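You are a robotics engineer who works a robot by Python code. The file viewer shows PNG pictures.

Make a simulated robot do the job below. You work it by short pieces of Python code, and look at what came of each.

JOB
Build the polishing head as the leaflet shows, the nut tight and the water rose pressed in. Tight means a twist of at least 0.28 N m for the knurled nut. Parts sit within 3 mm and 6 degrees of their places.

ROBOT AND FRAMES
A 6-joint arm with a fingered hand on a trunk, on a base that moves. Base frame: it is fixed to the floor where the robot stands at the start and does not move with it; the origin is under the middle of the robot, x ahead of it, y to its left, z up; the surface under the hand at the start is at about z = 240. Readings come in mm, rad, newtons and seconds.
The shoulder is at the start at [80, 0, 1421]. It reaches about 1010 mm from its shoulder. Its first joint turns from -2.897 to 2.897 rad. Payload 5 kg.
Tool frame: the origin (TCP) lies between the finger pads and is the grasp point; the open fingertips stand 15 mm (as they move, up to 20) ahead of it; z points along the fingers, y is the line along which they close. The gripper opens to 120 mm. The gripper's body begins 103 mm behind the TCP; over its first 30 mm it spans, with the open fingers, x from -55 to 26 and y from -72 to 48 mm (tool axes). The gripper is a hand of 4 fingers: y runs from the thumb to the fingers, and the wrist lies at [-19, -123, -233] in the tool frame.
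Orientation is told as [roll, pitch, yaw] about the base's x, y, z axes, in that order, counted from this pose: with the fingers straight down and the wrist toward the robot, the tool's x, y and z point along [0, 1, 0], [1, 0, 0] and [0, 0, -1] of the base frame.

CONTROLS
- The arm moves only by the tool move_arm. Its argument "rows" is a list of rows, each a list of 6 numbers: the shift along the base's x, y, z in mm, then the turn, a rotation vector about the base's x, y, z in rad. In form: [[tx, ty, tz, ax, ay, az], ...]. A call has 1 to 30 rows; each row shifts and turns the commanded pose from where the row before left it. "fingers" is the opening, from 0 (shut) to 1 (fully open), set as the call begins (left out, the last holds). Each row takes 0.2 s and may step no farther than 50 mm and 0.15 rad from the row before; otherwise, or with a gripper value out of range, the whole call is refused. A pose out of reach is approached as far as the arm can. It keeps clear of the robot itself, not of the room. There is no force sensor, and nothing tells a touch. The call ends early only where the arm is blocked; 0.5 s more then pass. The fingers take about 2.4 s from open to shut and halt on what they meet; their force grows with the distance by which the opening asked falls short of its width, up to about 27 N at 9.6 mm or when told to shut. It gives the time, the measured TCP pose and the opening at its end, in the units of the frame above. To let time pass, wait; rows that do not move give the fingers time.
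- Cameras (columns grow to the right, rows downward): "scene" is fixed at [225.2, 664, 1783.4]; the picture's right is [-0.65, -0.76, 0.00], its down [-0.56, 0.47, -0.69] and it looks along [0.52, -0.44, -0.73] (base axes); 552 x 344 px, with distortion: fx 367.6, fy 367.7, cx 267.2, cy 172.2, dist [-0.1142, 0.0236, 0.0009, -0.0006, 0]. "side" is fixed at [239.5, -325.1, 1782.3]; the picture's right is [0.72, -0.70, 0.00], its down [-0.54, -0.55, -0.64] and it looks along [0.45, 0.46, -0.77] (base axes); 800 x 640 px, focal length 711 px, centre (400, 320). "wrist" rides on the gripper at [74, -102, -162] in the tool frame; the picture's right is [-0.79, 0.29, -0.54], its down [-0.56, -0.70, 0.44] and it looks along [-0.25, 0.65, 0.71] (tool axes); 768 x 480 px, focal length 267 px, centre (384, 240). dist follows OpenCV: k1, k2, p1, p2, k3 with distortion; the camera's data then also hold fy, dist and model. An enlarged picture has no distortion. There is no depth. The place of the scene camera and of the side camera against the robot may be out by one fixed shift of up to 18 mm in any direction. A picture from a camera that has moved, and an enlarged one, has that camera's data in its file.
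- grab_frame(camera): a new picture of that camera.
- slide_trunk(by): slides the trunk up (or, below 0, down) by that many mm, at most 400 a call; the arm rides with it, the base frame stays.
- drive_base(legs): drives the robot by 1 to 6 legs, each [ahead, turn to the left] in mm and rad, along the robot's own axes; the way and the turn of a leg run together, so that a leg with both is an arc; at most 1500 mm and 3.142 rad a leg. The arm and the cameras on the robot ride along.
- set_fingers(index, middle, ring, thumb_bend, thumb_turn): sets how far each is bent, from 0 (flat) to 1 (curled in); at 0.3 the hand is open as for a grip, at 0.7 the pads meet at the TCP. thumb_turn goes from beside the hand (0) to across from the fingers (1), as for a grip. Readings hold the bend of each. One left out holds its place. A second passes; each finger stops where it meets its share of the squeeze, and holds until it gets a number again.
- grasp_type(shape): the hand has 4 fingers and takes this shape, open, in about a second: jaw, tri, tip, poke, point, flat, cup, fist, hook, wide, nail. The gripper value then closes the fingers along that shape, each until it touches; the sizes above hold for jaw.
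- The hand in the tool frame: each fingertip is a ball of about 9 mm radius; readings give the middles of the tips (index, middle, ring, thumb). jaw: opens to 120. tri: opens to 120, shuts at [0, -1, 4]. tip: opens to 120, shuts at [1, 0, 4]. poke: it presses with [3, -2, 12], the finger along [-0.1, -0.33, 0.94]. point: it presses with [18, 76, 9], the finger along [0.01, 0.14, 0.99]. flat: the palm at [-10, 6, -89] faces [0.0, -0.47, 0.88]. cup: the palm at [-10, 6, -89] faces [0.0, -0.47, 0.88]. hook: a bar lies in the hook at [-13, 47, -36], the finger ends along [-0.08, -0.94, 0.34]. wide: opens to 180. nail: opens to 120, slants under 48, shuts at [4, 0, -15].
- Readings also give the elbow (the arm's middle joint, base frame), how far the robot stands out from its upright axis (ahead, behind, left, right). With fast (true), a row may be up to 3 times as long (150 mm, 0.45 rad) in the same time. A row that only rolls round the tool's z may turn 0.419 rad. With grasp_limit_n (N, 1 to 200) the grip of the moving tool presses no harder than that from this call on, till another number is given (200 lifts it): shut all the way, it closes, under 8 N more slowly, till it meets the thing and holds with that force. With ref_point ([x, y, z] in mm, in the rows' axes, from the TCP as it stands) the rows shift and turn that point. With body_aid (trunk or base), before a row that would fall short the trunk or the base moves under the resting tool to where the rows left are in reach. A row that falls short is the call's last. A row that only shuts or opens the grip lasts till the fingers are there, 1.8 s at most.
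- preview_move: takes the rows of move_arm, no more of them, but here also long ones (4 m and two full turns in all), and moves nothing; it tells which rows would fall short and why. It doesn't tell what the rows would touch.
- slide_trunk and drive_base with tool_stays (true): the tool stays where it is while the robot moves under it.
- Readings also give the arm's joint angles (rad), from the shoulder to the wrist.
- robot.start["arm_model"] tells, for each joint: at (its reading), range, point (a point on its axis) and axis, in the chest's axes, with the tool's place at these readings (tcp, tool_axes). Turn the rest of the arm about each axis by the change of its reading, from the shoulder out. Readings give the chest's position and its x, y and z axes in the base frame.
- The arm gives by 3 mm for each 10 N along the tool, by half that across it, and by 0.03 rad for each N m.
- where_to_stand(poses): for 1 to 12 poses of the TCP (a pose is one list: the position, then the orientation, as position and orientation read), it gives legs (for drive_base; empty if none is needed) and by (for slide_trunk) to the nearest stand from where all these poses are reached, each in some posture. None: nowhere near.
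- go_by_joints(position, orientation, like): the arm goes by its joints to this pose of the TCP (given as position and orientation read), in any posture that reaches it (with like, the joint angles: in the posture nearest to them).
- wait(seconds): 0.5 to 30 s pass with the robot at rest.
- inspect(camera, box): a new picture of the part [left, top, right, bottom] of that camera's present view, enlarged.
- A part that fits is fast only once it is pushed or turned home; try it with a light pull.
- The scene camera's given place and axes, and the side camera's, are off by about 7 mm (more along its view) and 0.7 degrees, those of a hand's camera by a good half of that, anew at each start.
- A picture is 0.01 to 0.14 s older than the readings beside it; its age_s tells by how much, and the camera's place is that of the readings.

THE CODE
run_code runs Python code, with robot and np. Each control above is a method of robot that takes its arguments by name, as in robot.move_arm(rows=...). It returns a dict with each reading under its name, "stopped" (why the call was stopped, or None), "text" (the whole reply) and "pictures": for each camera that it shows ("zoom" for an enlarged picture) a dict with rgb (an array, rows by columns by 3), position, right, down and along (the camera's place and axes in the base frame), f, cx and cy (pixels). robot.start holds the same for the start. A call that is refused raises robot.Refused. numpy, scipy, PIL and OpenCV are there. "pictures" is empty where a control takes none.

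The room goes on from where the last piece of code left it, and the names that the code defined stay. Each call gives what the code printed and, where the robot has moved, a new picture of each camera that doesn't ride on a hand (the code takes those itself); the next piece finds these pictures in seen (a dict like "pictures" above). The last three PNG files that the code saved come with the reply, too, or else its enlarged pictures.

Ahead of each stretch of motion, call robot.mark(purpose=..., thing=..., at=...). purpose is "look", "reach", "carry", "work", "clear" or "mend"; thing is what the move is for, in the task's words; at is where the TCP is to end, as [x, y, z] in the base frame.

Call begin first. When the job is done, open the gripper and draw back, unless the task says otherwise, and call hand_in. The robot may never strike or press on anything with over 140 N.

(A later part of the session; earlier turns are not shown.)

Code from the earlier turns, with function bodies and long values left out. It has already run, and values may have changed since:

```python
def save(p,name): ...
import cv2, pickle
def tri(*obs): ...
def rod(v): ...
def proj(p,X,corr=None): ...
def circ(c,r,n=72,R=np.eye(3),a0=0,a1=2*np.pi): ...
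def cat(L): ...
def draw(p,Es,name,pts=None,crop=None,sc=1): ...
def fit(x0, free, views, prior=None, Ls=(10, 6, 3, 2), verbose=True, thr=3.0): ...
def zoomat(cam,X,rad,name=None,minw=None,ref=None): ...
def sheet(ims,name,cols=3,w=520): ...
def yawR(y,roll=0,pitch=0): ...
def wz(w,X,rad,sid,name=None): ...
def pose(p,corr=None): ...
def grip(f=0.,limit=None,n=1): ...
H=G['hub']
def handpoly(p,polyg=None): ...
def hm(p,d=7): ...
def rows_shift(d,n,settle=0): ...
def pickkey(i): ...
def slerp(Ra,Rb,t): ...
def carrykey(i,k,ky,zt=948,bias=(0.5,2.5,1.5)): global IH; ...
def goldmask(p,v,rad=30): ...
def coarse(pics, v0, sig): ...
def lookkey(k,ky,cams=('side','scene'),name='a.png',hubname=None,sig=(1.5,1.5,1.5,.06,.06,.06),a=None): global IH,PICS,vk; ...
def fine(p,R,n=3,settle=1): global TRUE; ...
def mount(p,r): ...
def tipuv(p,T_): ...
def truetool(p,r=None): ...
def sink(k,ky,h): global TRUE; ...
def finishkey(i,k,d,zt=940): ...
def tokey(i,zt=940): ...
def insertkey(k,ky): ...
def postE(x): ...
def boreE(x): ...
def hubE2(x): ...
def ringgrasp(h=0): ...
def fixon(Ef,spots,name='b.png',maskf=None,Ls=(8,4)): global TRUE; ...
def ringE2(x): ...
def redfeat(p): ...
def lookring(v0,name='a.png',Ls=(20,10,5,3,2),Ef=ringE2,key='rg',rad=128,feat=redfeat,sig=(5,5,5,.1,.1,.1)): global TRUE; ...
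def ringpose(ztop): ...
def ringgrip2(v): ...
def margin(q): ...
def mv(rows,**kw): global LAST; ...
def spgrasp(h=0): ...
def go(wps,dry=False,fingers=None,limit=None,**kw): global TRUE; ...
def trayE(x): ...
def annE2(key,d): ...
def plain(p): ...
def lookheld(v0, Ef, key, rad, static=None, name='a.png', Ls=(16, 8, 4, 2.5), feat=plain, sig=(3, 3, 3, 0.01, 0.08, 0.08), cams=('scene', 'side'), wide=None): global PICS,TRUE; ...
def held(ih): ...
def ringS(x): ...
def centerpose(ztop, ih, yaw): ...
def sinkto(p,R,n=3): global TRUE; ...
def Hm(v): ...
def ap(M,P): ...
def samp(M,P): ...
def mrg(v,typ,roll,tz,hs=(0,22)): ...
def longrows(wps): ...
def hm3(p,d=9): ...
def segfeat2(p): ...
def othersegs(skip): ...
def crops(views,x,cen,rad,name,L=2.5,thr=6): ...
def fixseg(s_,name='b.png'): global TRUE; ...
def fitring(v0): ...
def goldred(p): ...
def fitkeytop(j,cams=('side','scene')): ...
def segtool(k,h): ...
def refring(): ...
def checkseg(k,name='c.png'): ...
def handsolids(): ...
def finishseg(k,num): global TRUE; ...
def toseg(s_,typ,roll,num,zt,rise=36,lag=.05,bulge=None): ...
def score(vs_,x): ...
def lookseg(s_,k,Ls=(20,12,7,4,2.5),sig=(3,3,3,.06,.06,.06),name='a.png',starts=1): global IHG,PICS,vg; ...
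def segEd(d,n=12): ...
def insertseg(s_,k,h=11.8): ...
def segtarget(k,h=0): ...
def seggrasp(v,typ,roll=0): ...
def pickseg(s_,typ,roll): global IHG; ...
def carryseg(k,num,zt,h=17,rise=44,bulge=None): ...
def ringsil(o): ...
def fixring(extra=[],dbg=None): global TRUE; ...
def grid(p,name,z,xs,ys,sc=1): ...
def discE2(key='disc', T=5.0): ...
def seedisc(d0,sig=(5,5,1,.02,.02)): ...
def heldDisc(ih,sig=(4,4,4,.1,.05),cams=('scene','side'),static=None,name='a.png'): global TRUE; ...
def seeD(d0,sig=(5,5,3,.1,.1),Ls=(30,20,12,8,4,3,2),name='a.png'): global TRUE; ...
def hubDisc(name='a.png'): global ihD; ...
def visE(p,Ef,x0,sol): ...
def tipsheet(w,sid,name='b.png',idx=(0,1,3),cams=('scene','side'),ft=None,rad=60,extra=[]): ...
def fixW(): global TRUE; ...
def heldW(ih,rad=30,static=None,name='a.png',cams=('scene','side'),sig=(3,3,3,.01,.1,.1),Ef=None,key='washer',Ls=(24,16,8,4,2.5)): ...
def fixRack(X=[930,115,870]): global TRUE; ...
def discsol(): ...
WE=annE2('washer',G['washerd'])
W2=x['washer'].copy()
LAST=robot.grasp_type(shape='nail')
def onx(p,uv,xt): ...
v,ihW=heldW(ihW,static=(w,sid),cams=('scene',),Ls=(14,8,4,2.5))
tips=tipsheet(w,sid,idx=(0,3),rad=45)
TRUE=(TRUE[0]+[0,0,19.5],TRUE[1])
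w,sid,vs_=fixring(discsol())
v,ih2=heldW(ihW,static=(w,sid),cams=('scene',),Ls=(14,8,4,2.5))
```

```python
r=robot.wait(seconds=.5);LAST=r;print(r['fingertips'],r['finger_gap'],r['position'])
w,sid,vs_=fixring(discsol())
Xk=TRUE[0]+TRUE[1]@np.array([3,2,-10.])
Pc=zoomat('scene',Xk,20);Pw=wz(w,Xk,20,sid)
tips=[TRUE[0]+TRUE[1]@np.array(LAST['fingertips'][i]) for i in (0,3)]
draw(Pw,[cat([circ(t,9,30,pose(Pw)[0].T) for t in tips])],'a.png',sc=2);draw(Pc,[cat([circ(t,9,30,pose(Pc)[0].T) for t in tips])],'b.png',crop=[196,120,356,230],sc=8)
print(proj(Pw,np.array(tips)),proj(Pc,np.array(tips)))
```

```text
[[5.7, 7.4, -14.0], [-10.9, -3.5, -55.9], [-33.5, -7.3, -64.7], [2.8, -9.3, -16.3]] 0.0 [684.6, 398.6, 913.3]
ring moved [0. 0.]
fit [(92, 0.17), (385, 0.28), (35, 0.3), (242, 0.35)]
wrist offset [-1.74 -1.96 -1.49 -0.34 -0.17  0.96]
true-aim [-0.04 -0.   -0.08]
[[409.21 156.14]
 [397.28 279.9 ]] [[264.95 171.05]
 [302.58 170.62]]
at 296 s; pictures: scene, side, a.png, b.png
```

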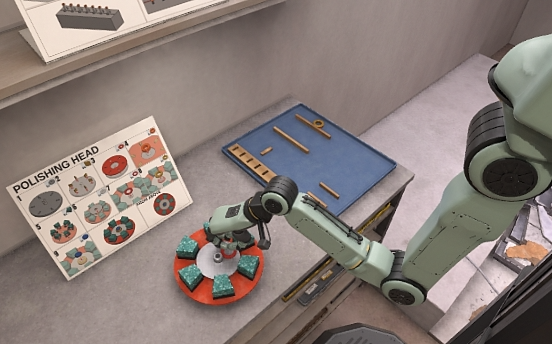

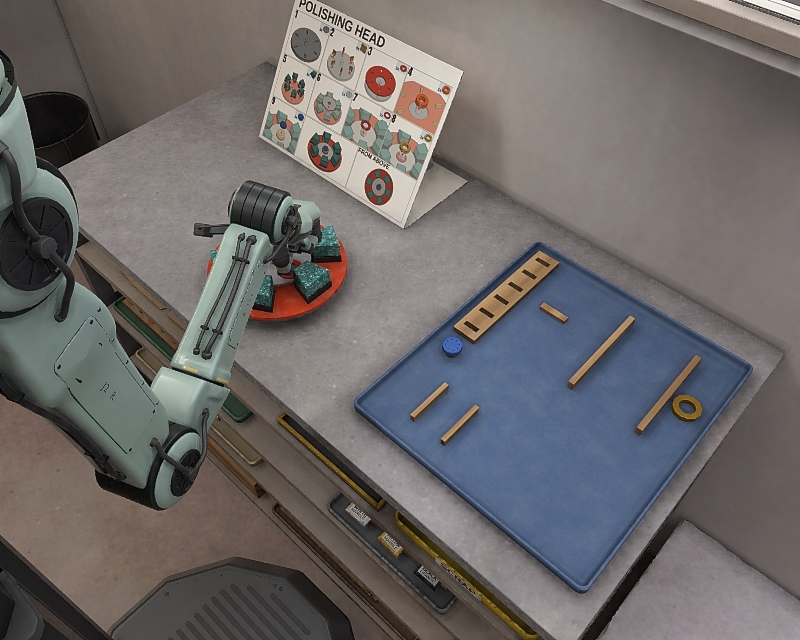

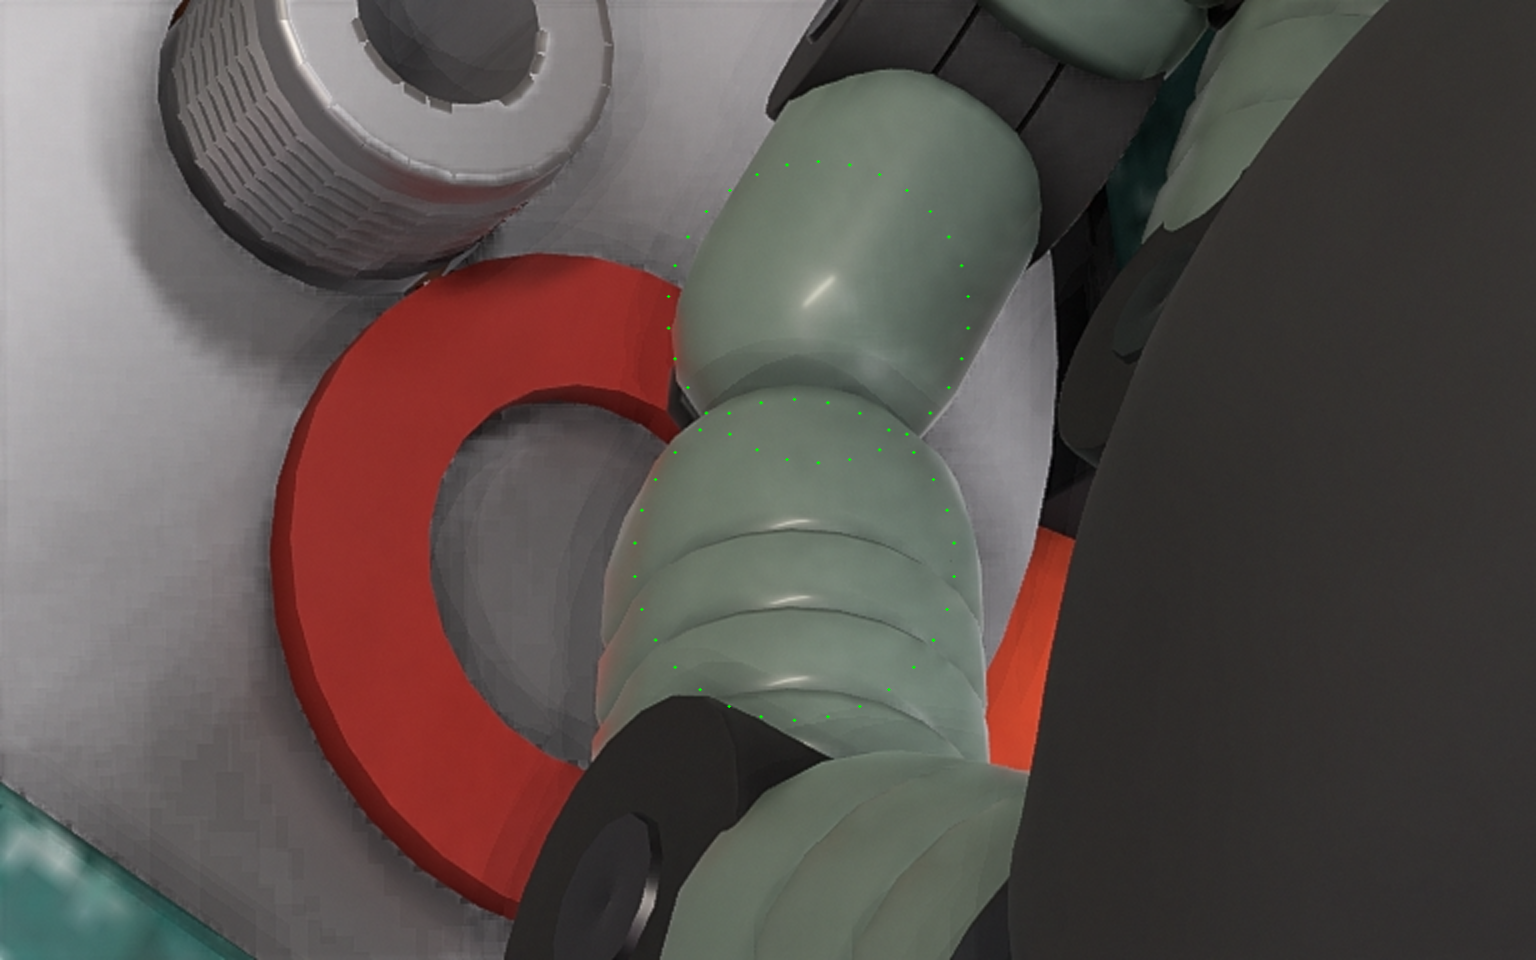

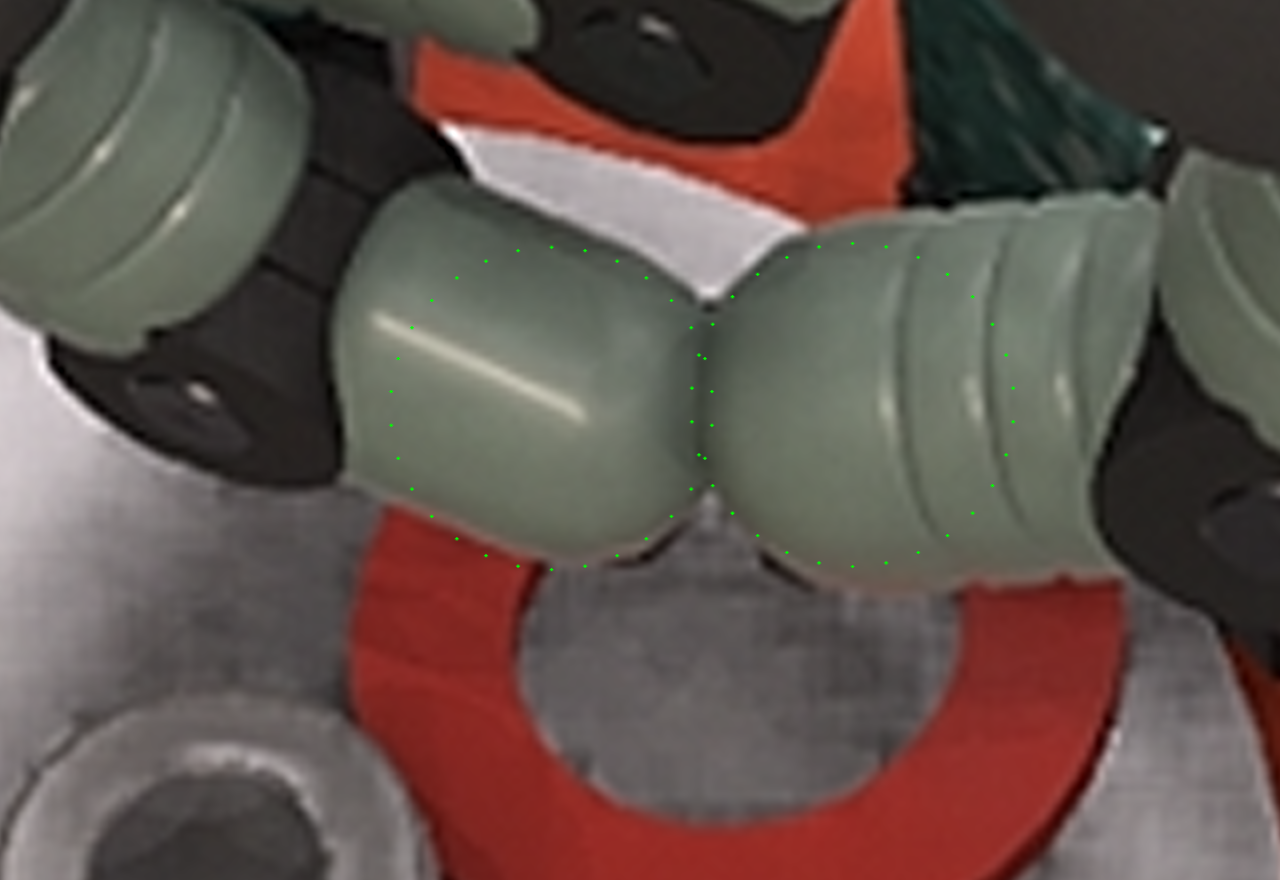

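```python
p=wz(w,W2[:3],35,sid);p['mask']=hm(p,9)&handpoly(p);c=zoomat('scene',W2[:3],30);c['mask']=hm(c,5)
v0=W2.copy();x=fit({'washer':v0},['washer'],[(p,WE),(c,WE)],Ls=(14,8,4,2),prior=lambda y:(y['washer']-v0)/[3,3,.1,.01,.01,.01]);print(x['washer']-W2);W2=x['washer'].copy()
Rn=yawR(38);Rn=rod(Rn[:,0]*np.radians(-1.0))@Rn
pn=np.r_[W2[:2],899.3+14.5]-Rn@np.array([2.,-.3,-14.5])
d=pn-TRUE[0];rv=cv2.Rodrigues(Rn@TRUE[1].T)[0].ravel();print(d)
rows=[np.r_[d[:2]/4,d[2]*k,rv/4] for k in (0,0,.05,.15)]+[np.r_[0,0,d[2]*k,0,0,0] for k in (.3,.3,.2)]
mv([[float(a) for a in r_] for r_ in rows],fingers=.4,grasp_limit_n=22);TRUE=(pn,Rn);print(LAST['position'],LAST['fingertips'],LAST['finger_gap'],LAST['time'])
w,sid,vs_=fixring(discsol())
tips=tipsheet(w,sid,idx=(0,3),rad=45,extra=[WE({'washer':W2})]);print([t-W2[:3] for t in tips])
```

```text
fit [(33, 0.25), (60, 0.2)]
[-0.96 -0.56  0.01 -0.    0.    0.01]
[ -1.04   0.31 -13.27]
[683.7, 399.1, 899.9] [[2.1, 32.5, -14.7], [-11.2, -5.4, -55.9], [-32.7, -8.2, -66.7], [3.1, -33.9, -16.0]] 48.5 298.1
ring moved [0. 0.]
fit [(84, 0.22), (349, 0.26), (31, 0.22), (195, 0.24)]
wrist offset [-0.79 -0.41  0.08  2.87 -2.14 -0.07]
true-aim [0.4  0.88 0.72]
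[array([26.2 , 21.05, 13.08]), array([-26.92, -18.82,  13.01])]
at 298 s; pictures: scene, side, b.png
```

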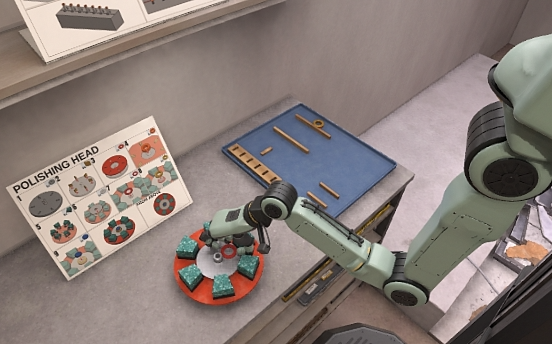

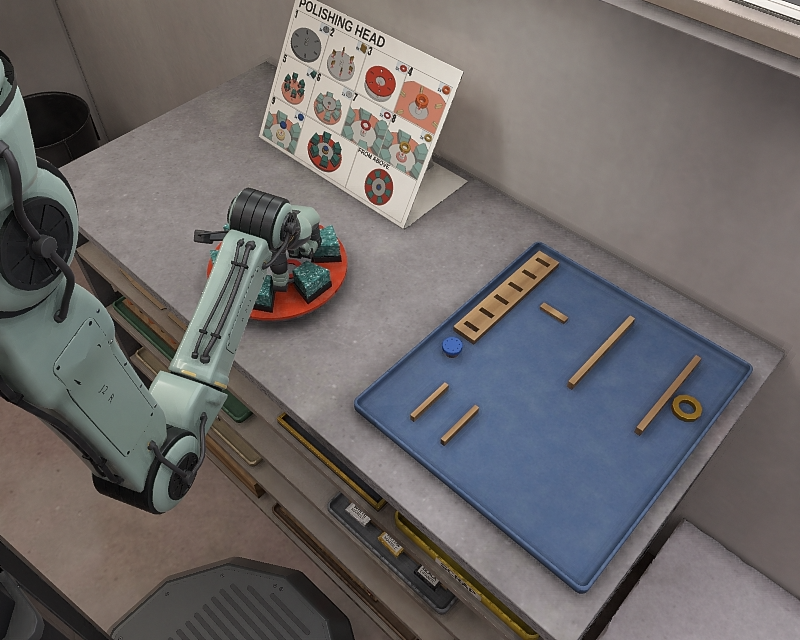

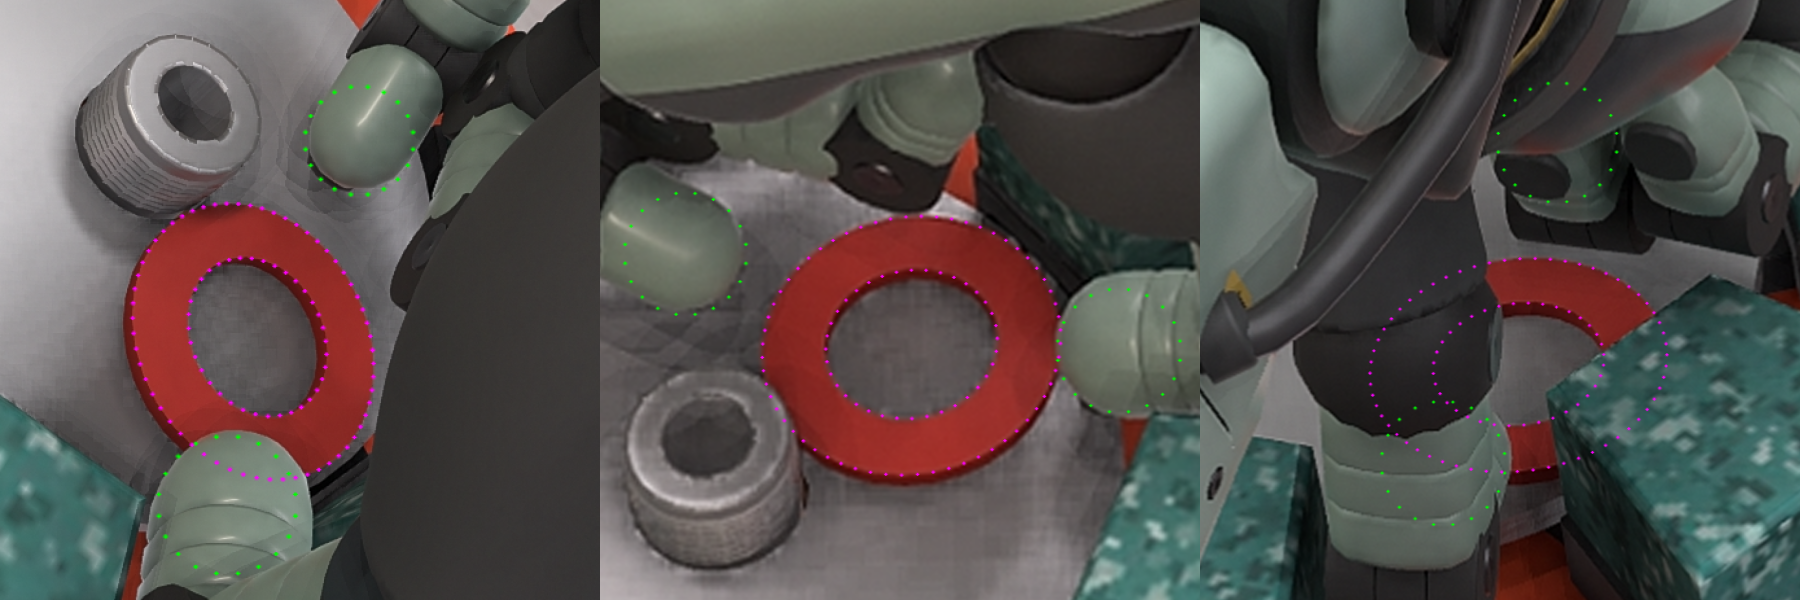

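```python
sinkto(TRUE[0]+[.3,-1.,-7.8],TRUE[1],3);CMD=TRUE[0].copy()
w,sid,vs_=fixring(discsol())
tips=tipsheet(w,sid,idx=(0,3),rad=45,extra=[WE({'washer':W2})]);print([t-W2[:3] for t in tips])
```

```text
sink t 299.4 [ 0.3 -1.  -7.8] read-aim [1.41 0.57 1.67] [[2.1, 32.5, -14.7], [-11.2, -5.4, -55.9], [-32.7, -8.2, -66.7], [3.1, -33.9, -16.0]] 48.5
ring moved [ 0. -0.]
fit [(84, 0.2), (341, 0.28), (28, 0.15), (165, 0.32)]
wrist offset [-0.62 -0.56 -0.98  1.11 -0.77  1.49]
true-aim [0.16 0.69 1.31]
[array([26.65, 20.75,  6.6 ]), array([-26.47, -19.13,   6.51])]
at 299 s; pictures: scene, side, b.png
```

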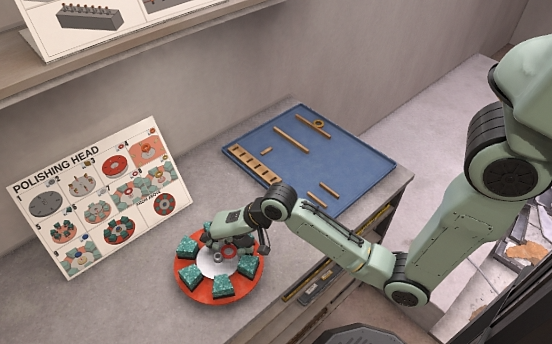

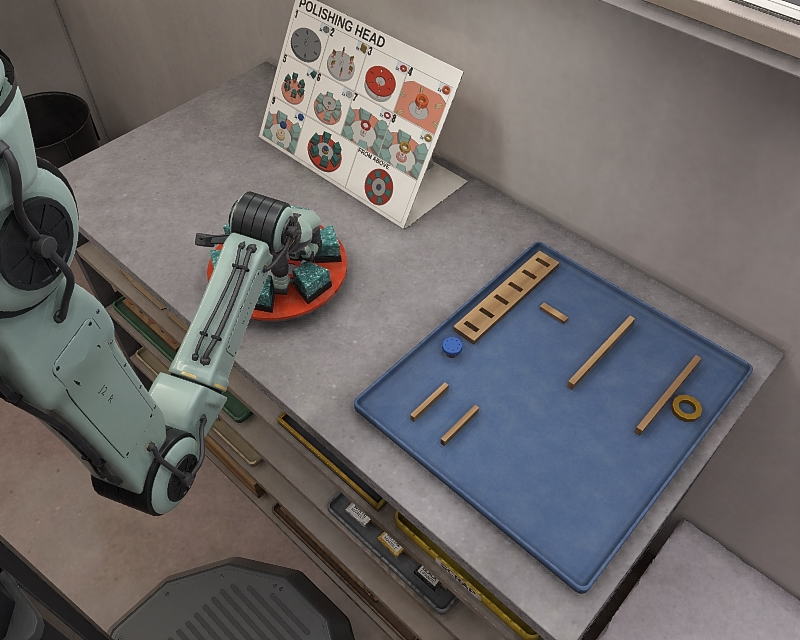

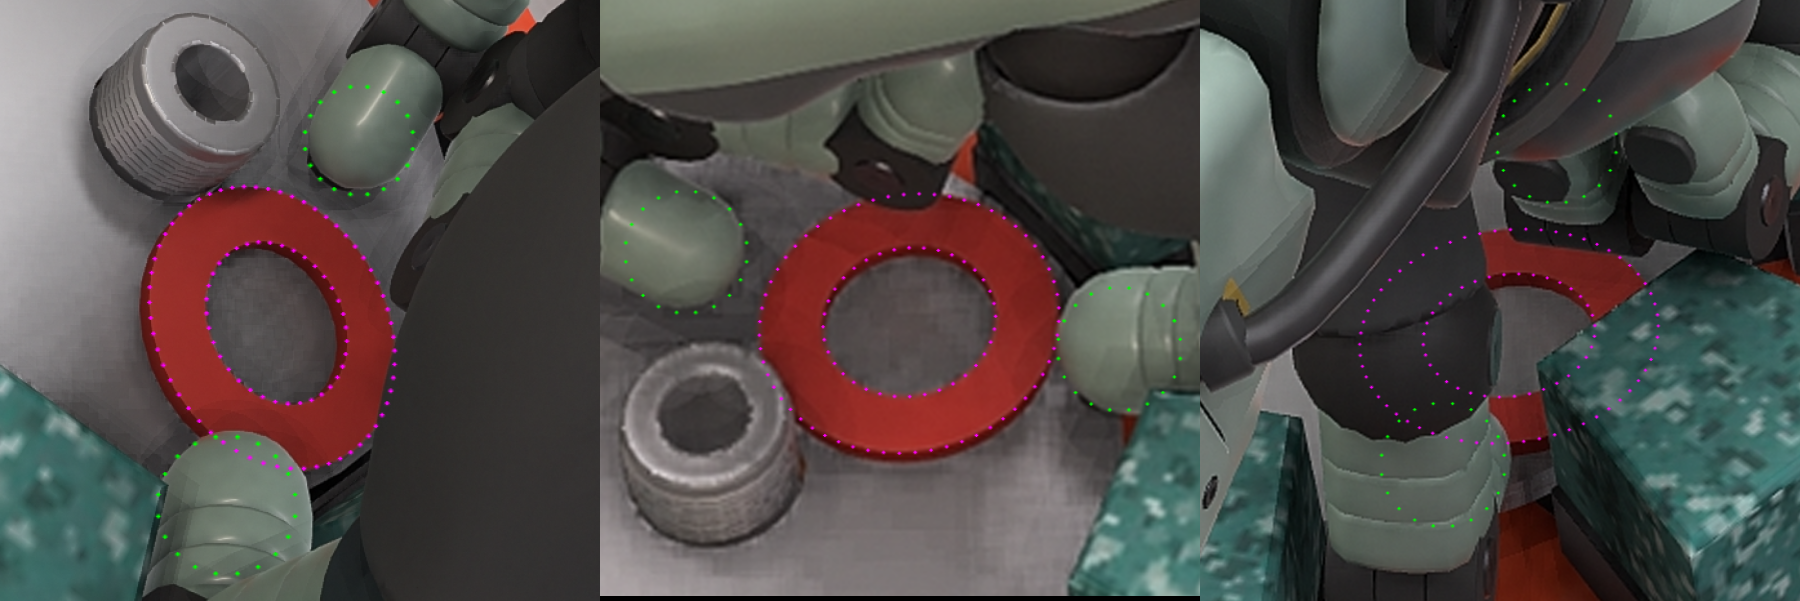

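```python
mv([[0,-.5,-1.6,0,0,0]]);TRUE=(TRUE[0]+[0,-.5,-1.],TRUE[1]);print(LAST['position'],LAST['fingertips'])
grip(0,8,2)
w,sid,vs_=fixring(discsol());ihW=(TRUE[1].T@(W2[:3]-TRUE[0]),TRUE[1].T)
v,ihW=heldW(ihW,static=(w,sid),cams=('scene',),Ls=(14,8,4,2.5))
tips=tipsheet(w,sid,idx=(0,3),rad=45);print([t-v[:3] for t in tips])
```

```text
[682.8, 400.3, 894.6] [[2.1, 32.5, -14.7], [-11.2, -5.4, -55.9], [-32.7, -8.2, -66.7], [3.1, -33.9, -16.0]]
grip t 300.8 gap 36.4 [[3.5, 27.6, -14.9], [-11.5, -3.9, -58.3], [-33.5, -7.5, -68.2], [2.3, -29.9, -15.7]] [682.4, 400.0, 894.4]
ring moved [-0.02 -0.02]
fit [(85, 0.2), (329, 0.26), (30, 0.22), (155, 0.29)]
wrist offset [-1.98 -0.87 -0.55  1.4  -0.49  0.2 ]
true-aim [-0.22 -0.76 -0.16]
fit [(17, 0.09), (84, 0.14)]
washer [680.13 400.56 902.54] [-0.21 -0.14] in hand [  2.96  -1.37 -10.2 ] normal [-0.    0.02 -1.  ] off axis [ -0.12 -35.94]
[array([22.48, 18.11,  5.32]), array([-22.26, -18.03,   4.89])]
at 301 s; pictures: scene, side, a.png, b.png
```

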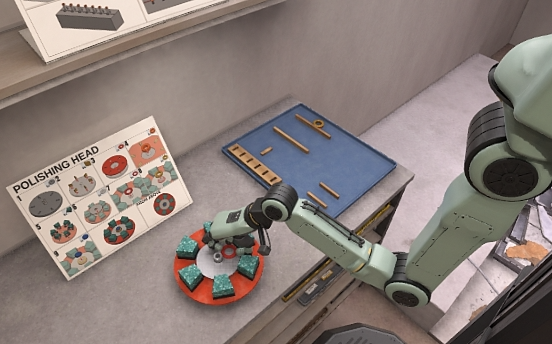

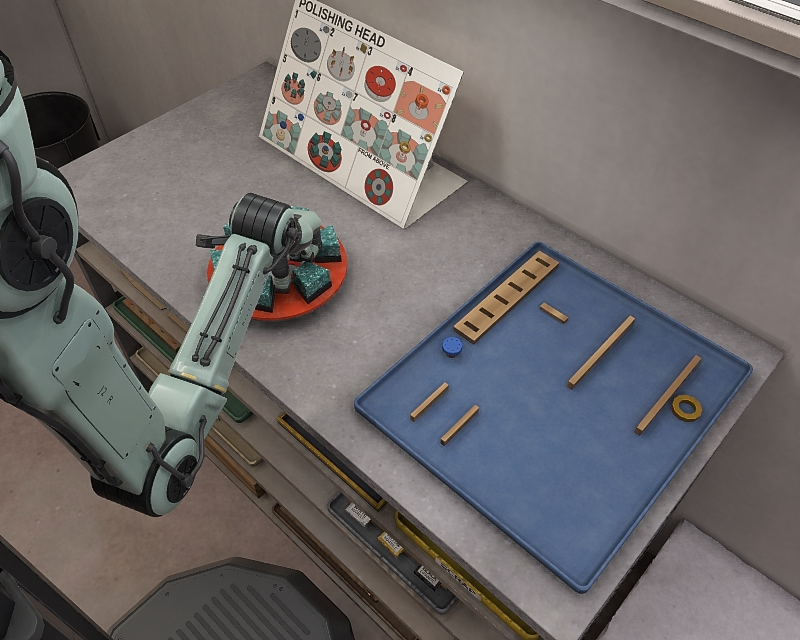

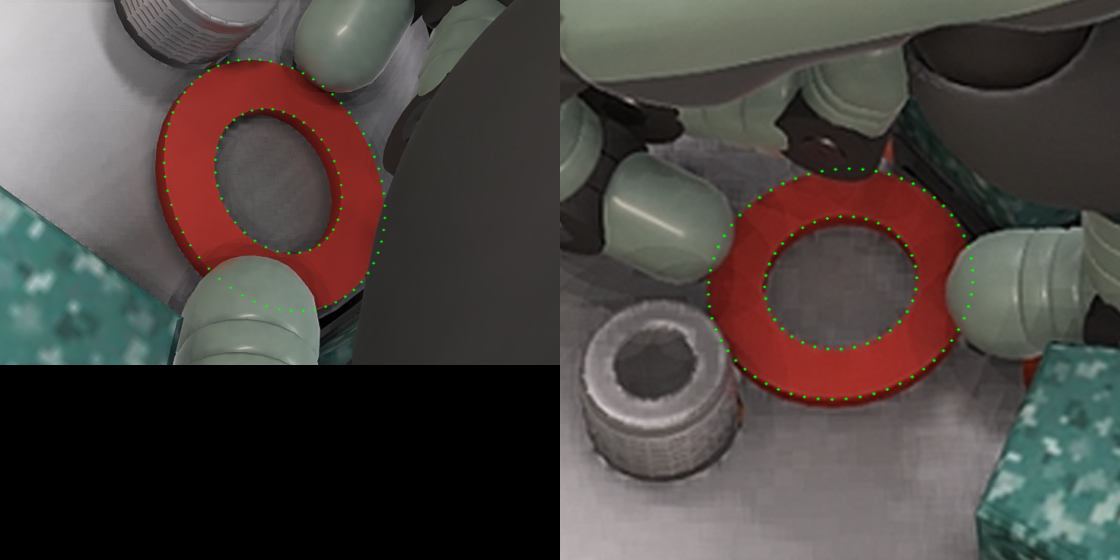

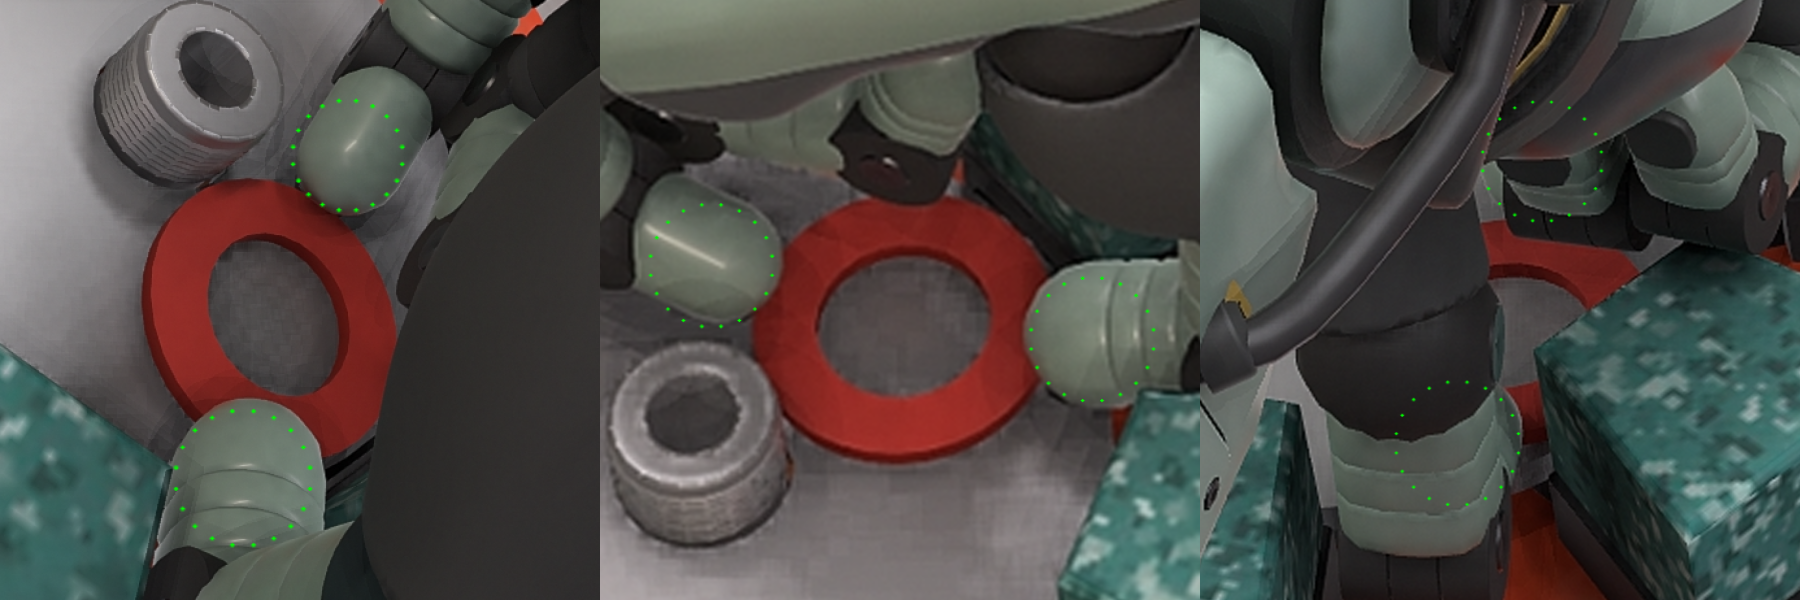

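```python
tt=truetool(Pw);X,e=tri((Pw,(336,204)),(Pc,(277,190)));print('nail corner',tt[1].T@(X-tt[0]),e)
X,e=tri((Pw,(409,157.5)),(Pc,(266.5,171)));print('ball',tt[1].T@(X-tt[0]),e)
Xi=tips[0]+[0,0,-6];a=wz(w,Xi,16,sid);b=zoomat('scene',Xi,16);c=zoomat('scene',tips[1]+[0,0,-6],16)
def enh(p,X,rad,g=.6):
    u=proj(p,X)[0];s_=p['f']/np.linalg.norm(pose(p)[1]-X)*rad;H_,W_=p['rgb'].shape[:2]
    im=p['rgb'][int(max(0,u[1]-s_)):int(min(H_,u[1]+s_)),int(max(0,u[0]-s_)):int(min(W_,u[0]+s_))]
    im=cv2.resize(im,(700,700),interpolation=cv2.INTER_CUBIC);return (255*(im/255.)**g).astype(np.uint8)
sheet([enh(a,Xi,16),enh(b,Xi,16),enh(c,tips[1]+[0,0,-6],16)],'a.png',cols=3,w=600)
```

```text
nail corner [ 9.28  1.08 -6.36] [0.0, 0.0]
ball [  6.08   6.51 -14.99] [0.0, 0.0]
at 301 s; pictures: a.png
```

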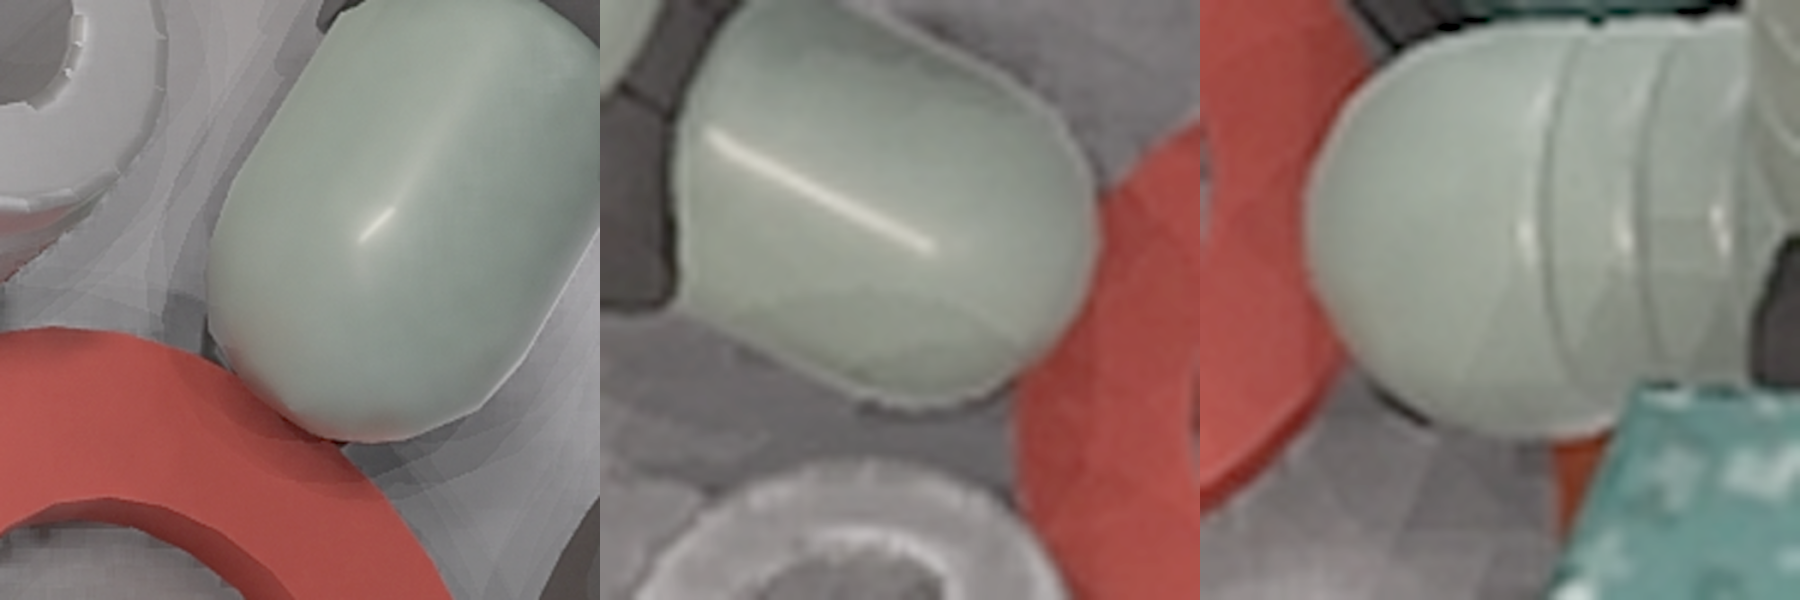

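```python
mv([[0]*6,[0,0,1.5,0,0,0],[0,0,4.,0,0,0],[0,0,8.,0,0,0],[0,0,8.,0,0,0]],fingers=0.,grasp_limit_n=13);TRUE=(TRUE[0]+[0,0,20.5],TRUE[1]);print(LAST['position'],LAST['fingertips'],LAST['finger_gap'],LAST['time'])
w,sid,vs_=fixring(discsol())
v,ih2=heldW(ihW,static=(w,sid),cams=('scene',),Ls=(14,8,4,2.5))
```

```text
[682.3, 398.2, 913.7] [[3.5, 28.0, -14.3], [-11.2, -3.2, -68.7], [-33.0, -5.5, -77.0], [2.8, -28.6, -16.1]] 35.3 302.2
ring moved [0.01 0.02]
fit [(91, 0.15), (356, 0.26), (36, 0.31), (220, 0.3)]
wrist offset [-1.94 -0.71 -1.2   0.44 -0.26  2.18]
true-aim [-1.03 -0.29 -0.12]
fit [(18, 0.3), (72, 0.15)]
washer [679.31 401.27 921.85] [-0.46  1.48] in hand [ 3.62 -0.62 -9.13] normal [-0.01  0.05 -1.  ] off axis [ -0.94 -35.22]
at 302 s; pictures: scene, side, a.png
```

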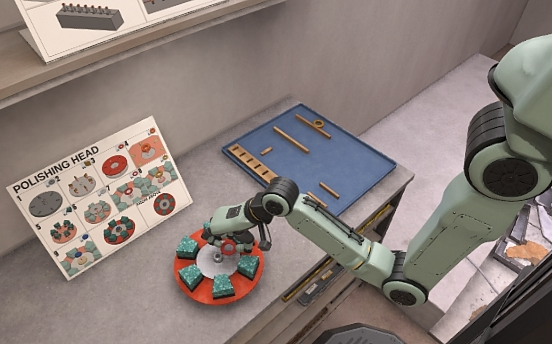

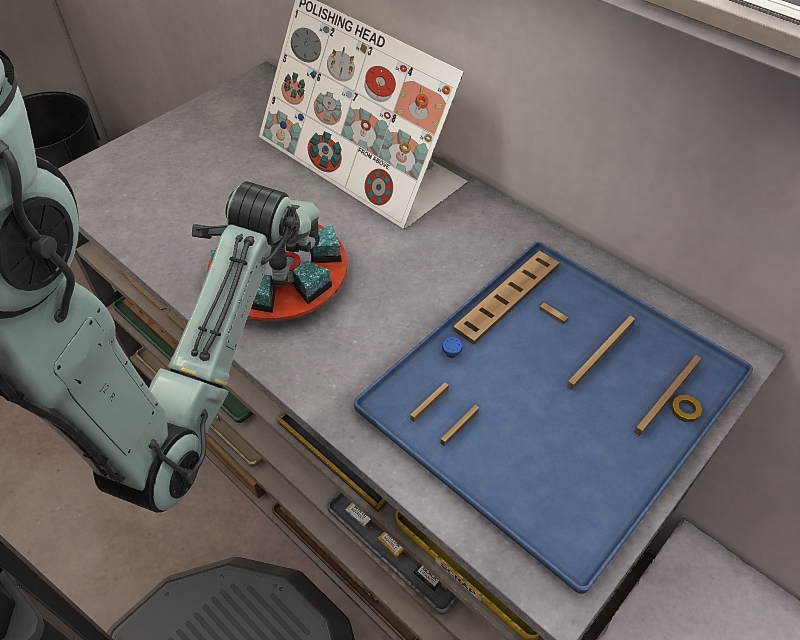

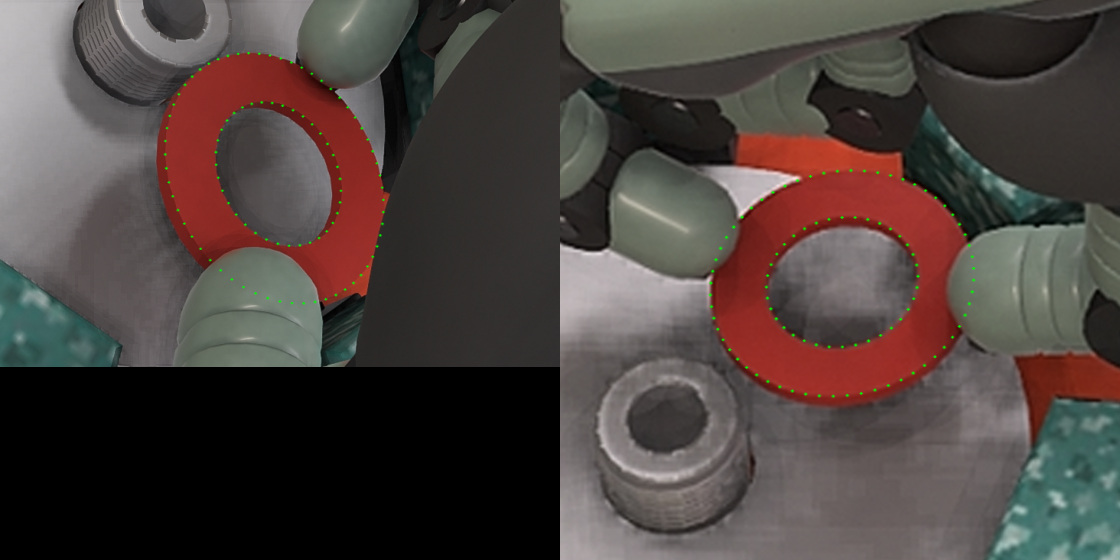

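```python
ihW=ih2;pH,RH=centerpose(923.,ihW,57)
robot.mark(purpose='carry',thing='red washer',at=[float(a) for a in pH-[0,0,20]])
go([(pH,RH)],vmax=16);print(LAST['fingertips'])
w,sid,vs_=fixring(discsol())
v,ih2=heldW(ihW,static=(w,sid),cams=('scene',),Ls=(14,8,4,2.5))
```

```text
n 5 m 0.24 t 303.5 at [684.  435.9 915.1] read-aim [0.04 0.57 1.13] [-7.8   3.75  4.77] gap 34.9
[[3.5, 28.0, -14.3], [-11.2, -3.2, -68.7], [-33.0, -5.9, -77.9], [2.8, -28.6, -16.1]]
ring moved [-0.   -0.01]
fit [(64, 0.21), (282, 0.31), (42, 0.28), (166, 0.3)]
wrist offset [-2.1  -1.19 -1.37  0.22 -0.4  -1.3 ]
true-aim [-0.17  0.05 -0.61]
fit [(17, 0.2), (80, 0.14)]
washer [679.93 436.21 922.45] [ 0.56 -0.31] in hand [ 3.57 -1.03 -9.2 ] normal [-0.02  0.03 -1.  ] off axis [-0.32 -0.29]
at 304 s; pictures: scene, side, a.png
```

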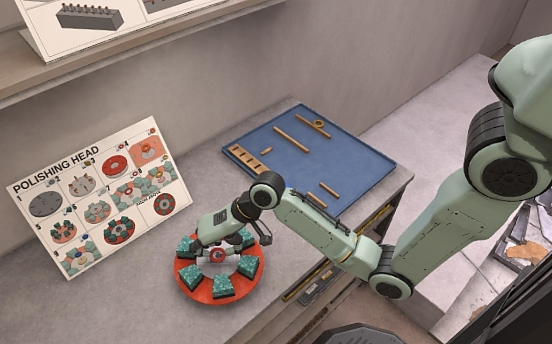

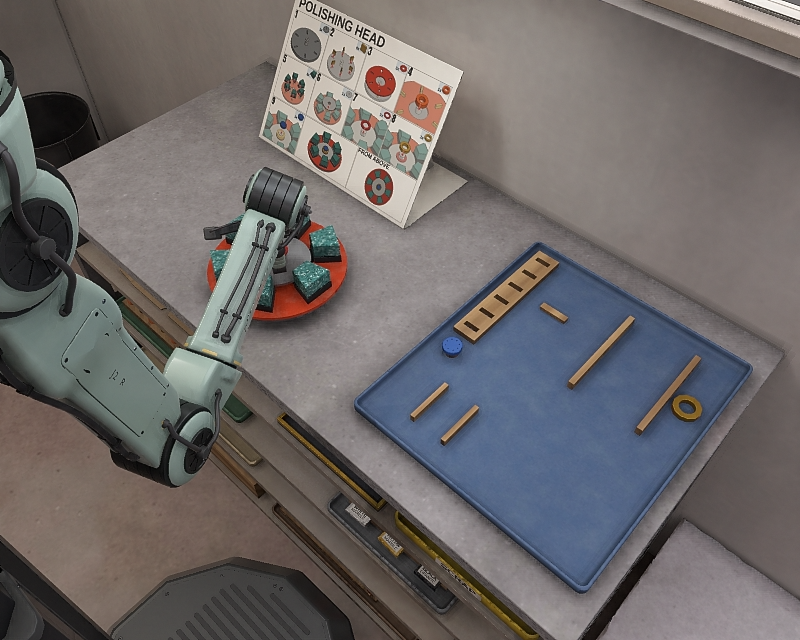

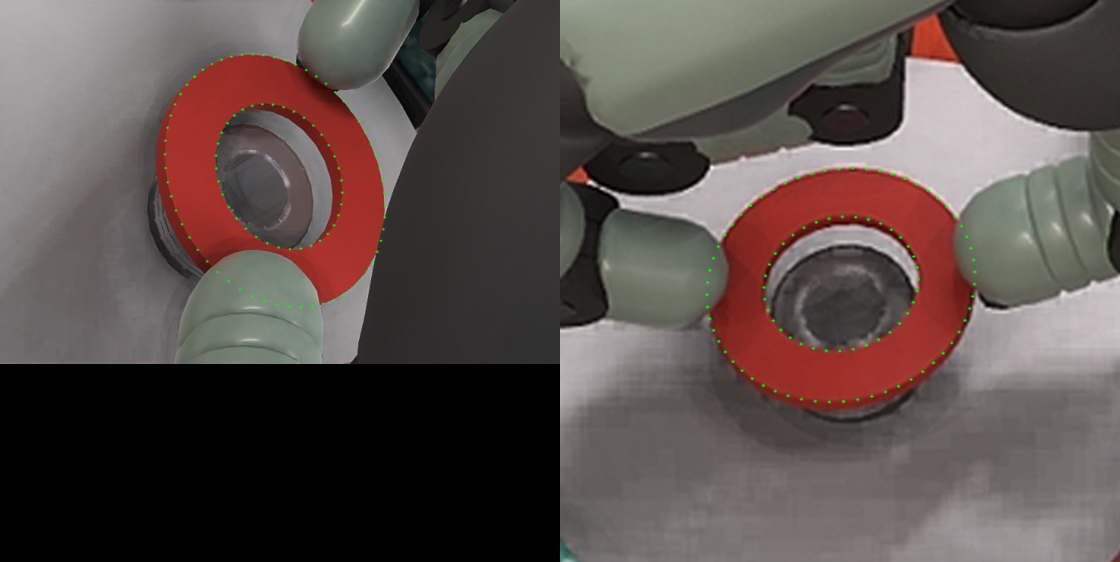

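```python
ihW=ih2;sinkto(TRUE[0]+[.2,.2,-9.],TRUE[1],3)
w,sid,vs_=fixring(discsol())
v,ih2=heldW(ihW,static=(w,sid),cams=('scene',),Ls=(10,6,4,2.5))
```

```text
sink t 304.6 [ 0.2  0.2 -9. ] read-aim [ 1.3   0.42 -0.16] [[3.5, 28.0, -14.3], [-11.2, -3.2, -68.7], [-33.0, -5.9, -77.9], [2.8, -28.6, -16.1]] 34.9
ring moved [-0.01  0.  ]
fit [(61, 0.22), (273, 0.34), (28, 0.37), (156, 0.3)]
wrist offset [-0.26  0.81 -0.66 -0.15  0.52 -0.42]
true-aim [ 0.43  0.91 -0.13]
fit [(16, 0.25), (85, 0.13)]
washer [680.63 437.34 913.08] [ 0.83 -0.03] in hand [ 3.55 -0.94 -8.95] normal [-0.02  0.03 -1.  ] off axis [0.38 0.84]
at 305 s; pictures: scene, side, a.png
```

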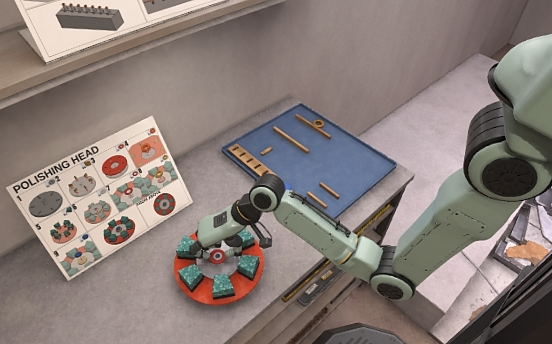

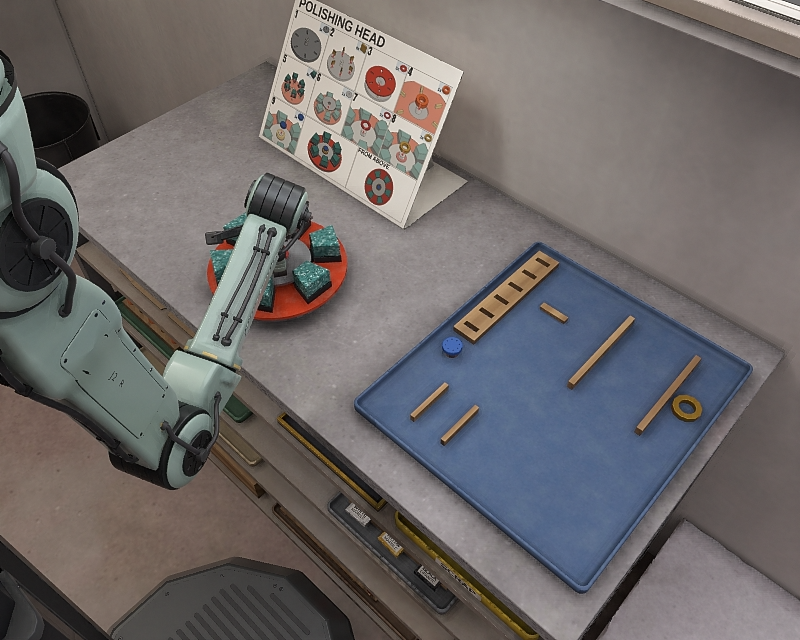

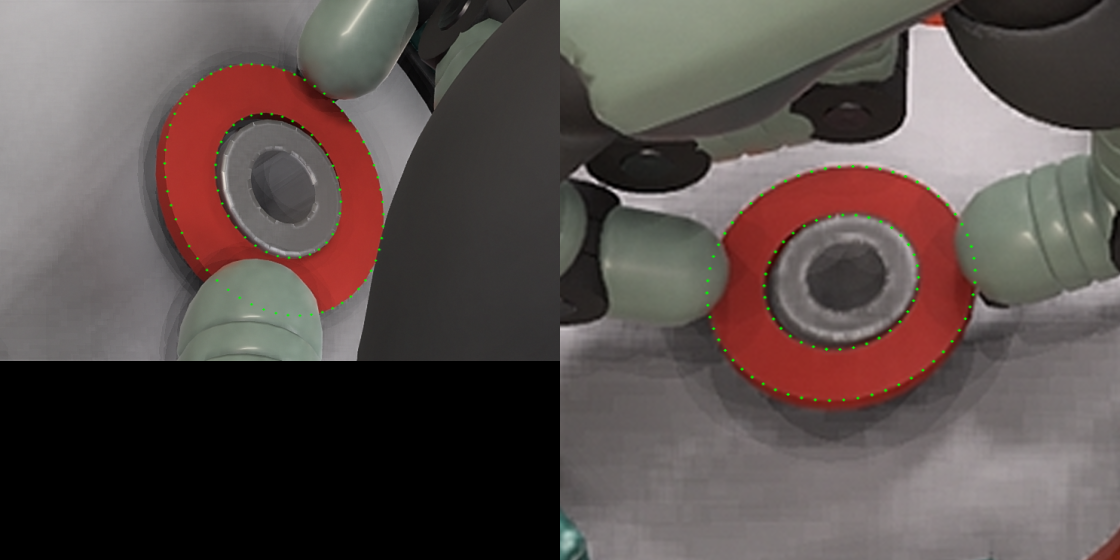

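```python
sinkto(TRUE[0]+[-.4,-.8,-9.8],TRUE[1],3)
robot.mark(purpose='clear',thing='red washer',at=[float(a) for a in TRUE[0]+[0,0,45]])
grip(.4,None,1)
w,sid,vs_=fixring(discsol())
v,_=heldW((TRUE[1].T@(np.r_[H[:2],902.3]-TRUE[0]),TRUE[1].T),static=(w,sid),cams=('scene',),Ls=(10,6,4,2.5));WASH=v
Pn=[zoomat(c_,[949.8,-214.7,866.7],30) for c_ in ('scene','side')]
save(Pn[1],'b.png');save(Pn[0],'c.png')
```

```text
sink t 305.7 [-0.4 -0.8 -9.8] read-aim [ 1.77 -1.19 -0.23] [[3.5, 28.0, -14.3], [-11.2, -3.2, -68.7], [-33.0, -5.9, -77.9], [2.8, -28.6, -16.1]] 34.9
grip t 307.2 gap 48.3 [[1.7, 32.9, -14.6], [-11.2, -4.4, -56.4], [-32.6, -8.5, -65.3], [3.7, -34.8, -15.3]] [685.7, 434.5, 894.4]
ring moved [ 0.01 -0.01]
fit [(57, 0.28), (255, 0.32), (28, 0.38), (150, 0.33)]
wrist offset [-1.73  0.2  -1.03  0.32 -0.79  2.12]
true-aim [ 0.1  -0.61 -0.02]
fit [(18, 0.14), (91, 0.18)]
washer [680.25 435.87 902.27] [-0.12  0.14] in hand [ 3.6  -1.07 -7.96] normal [-0.01  0.05 -1.  ] off axis [-0.   -0.63]
at 307 s; pictures: scene, side, a.png, b.png, c.png
```

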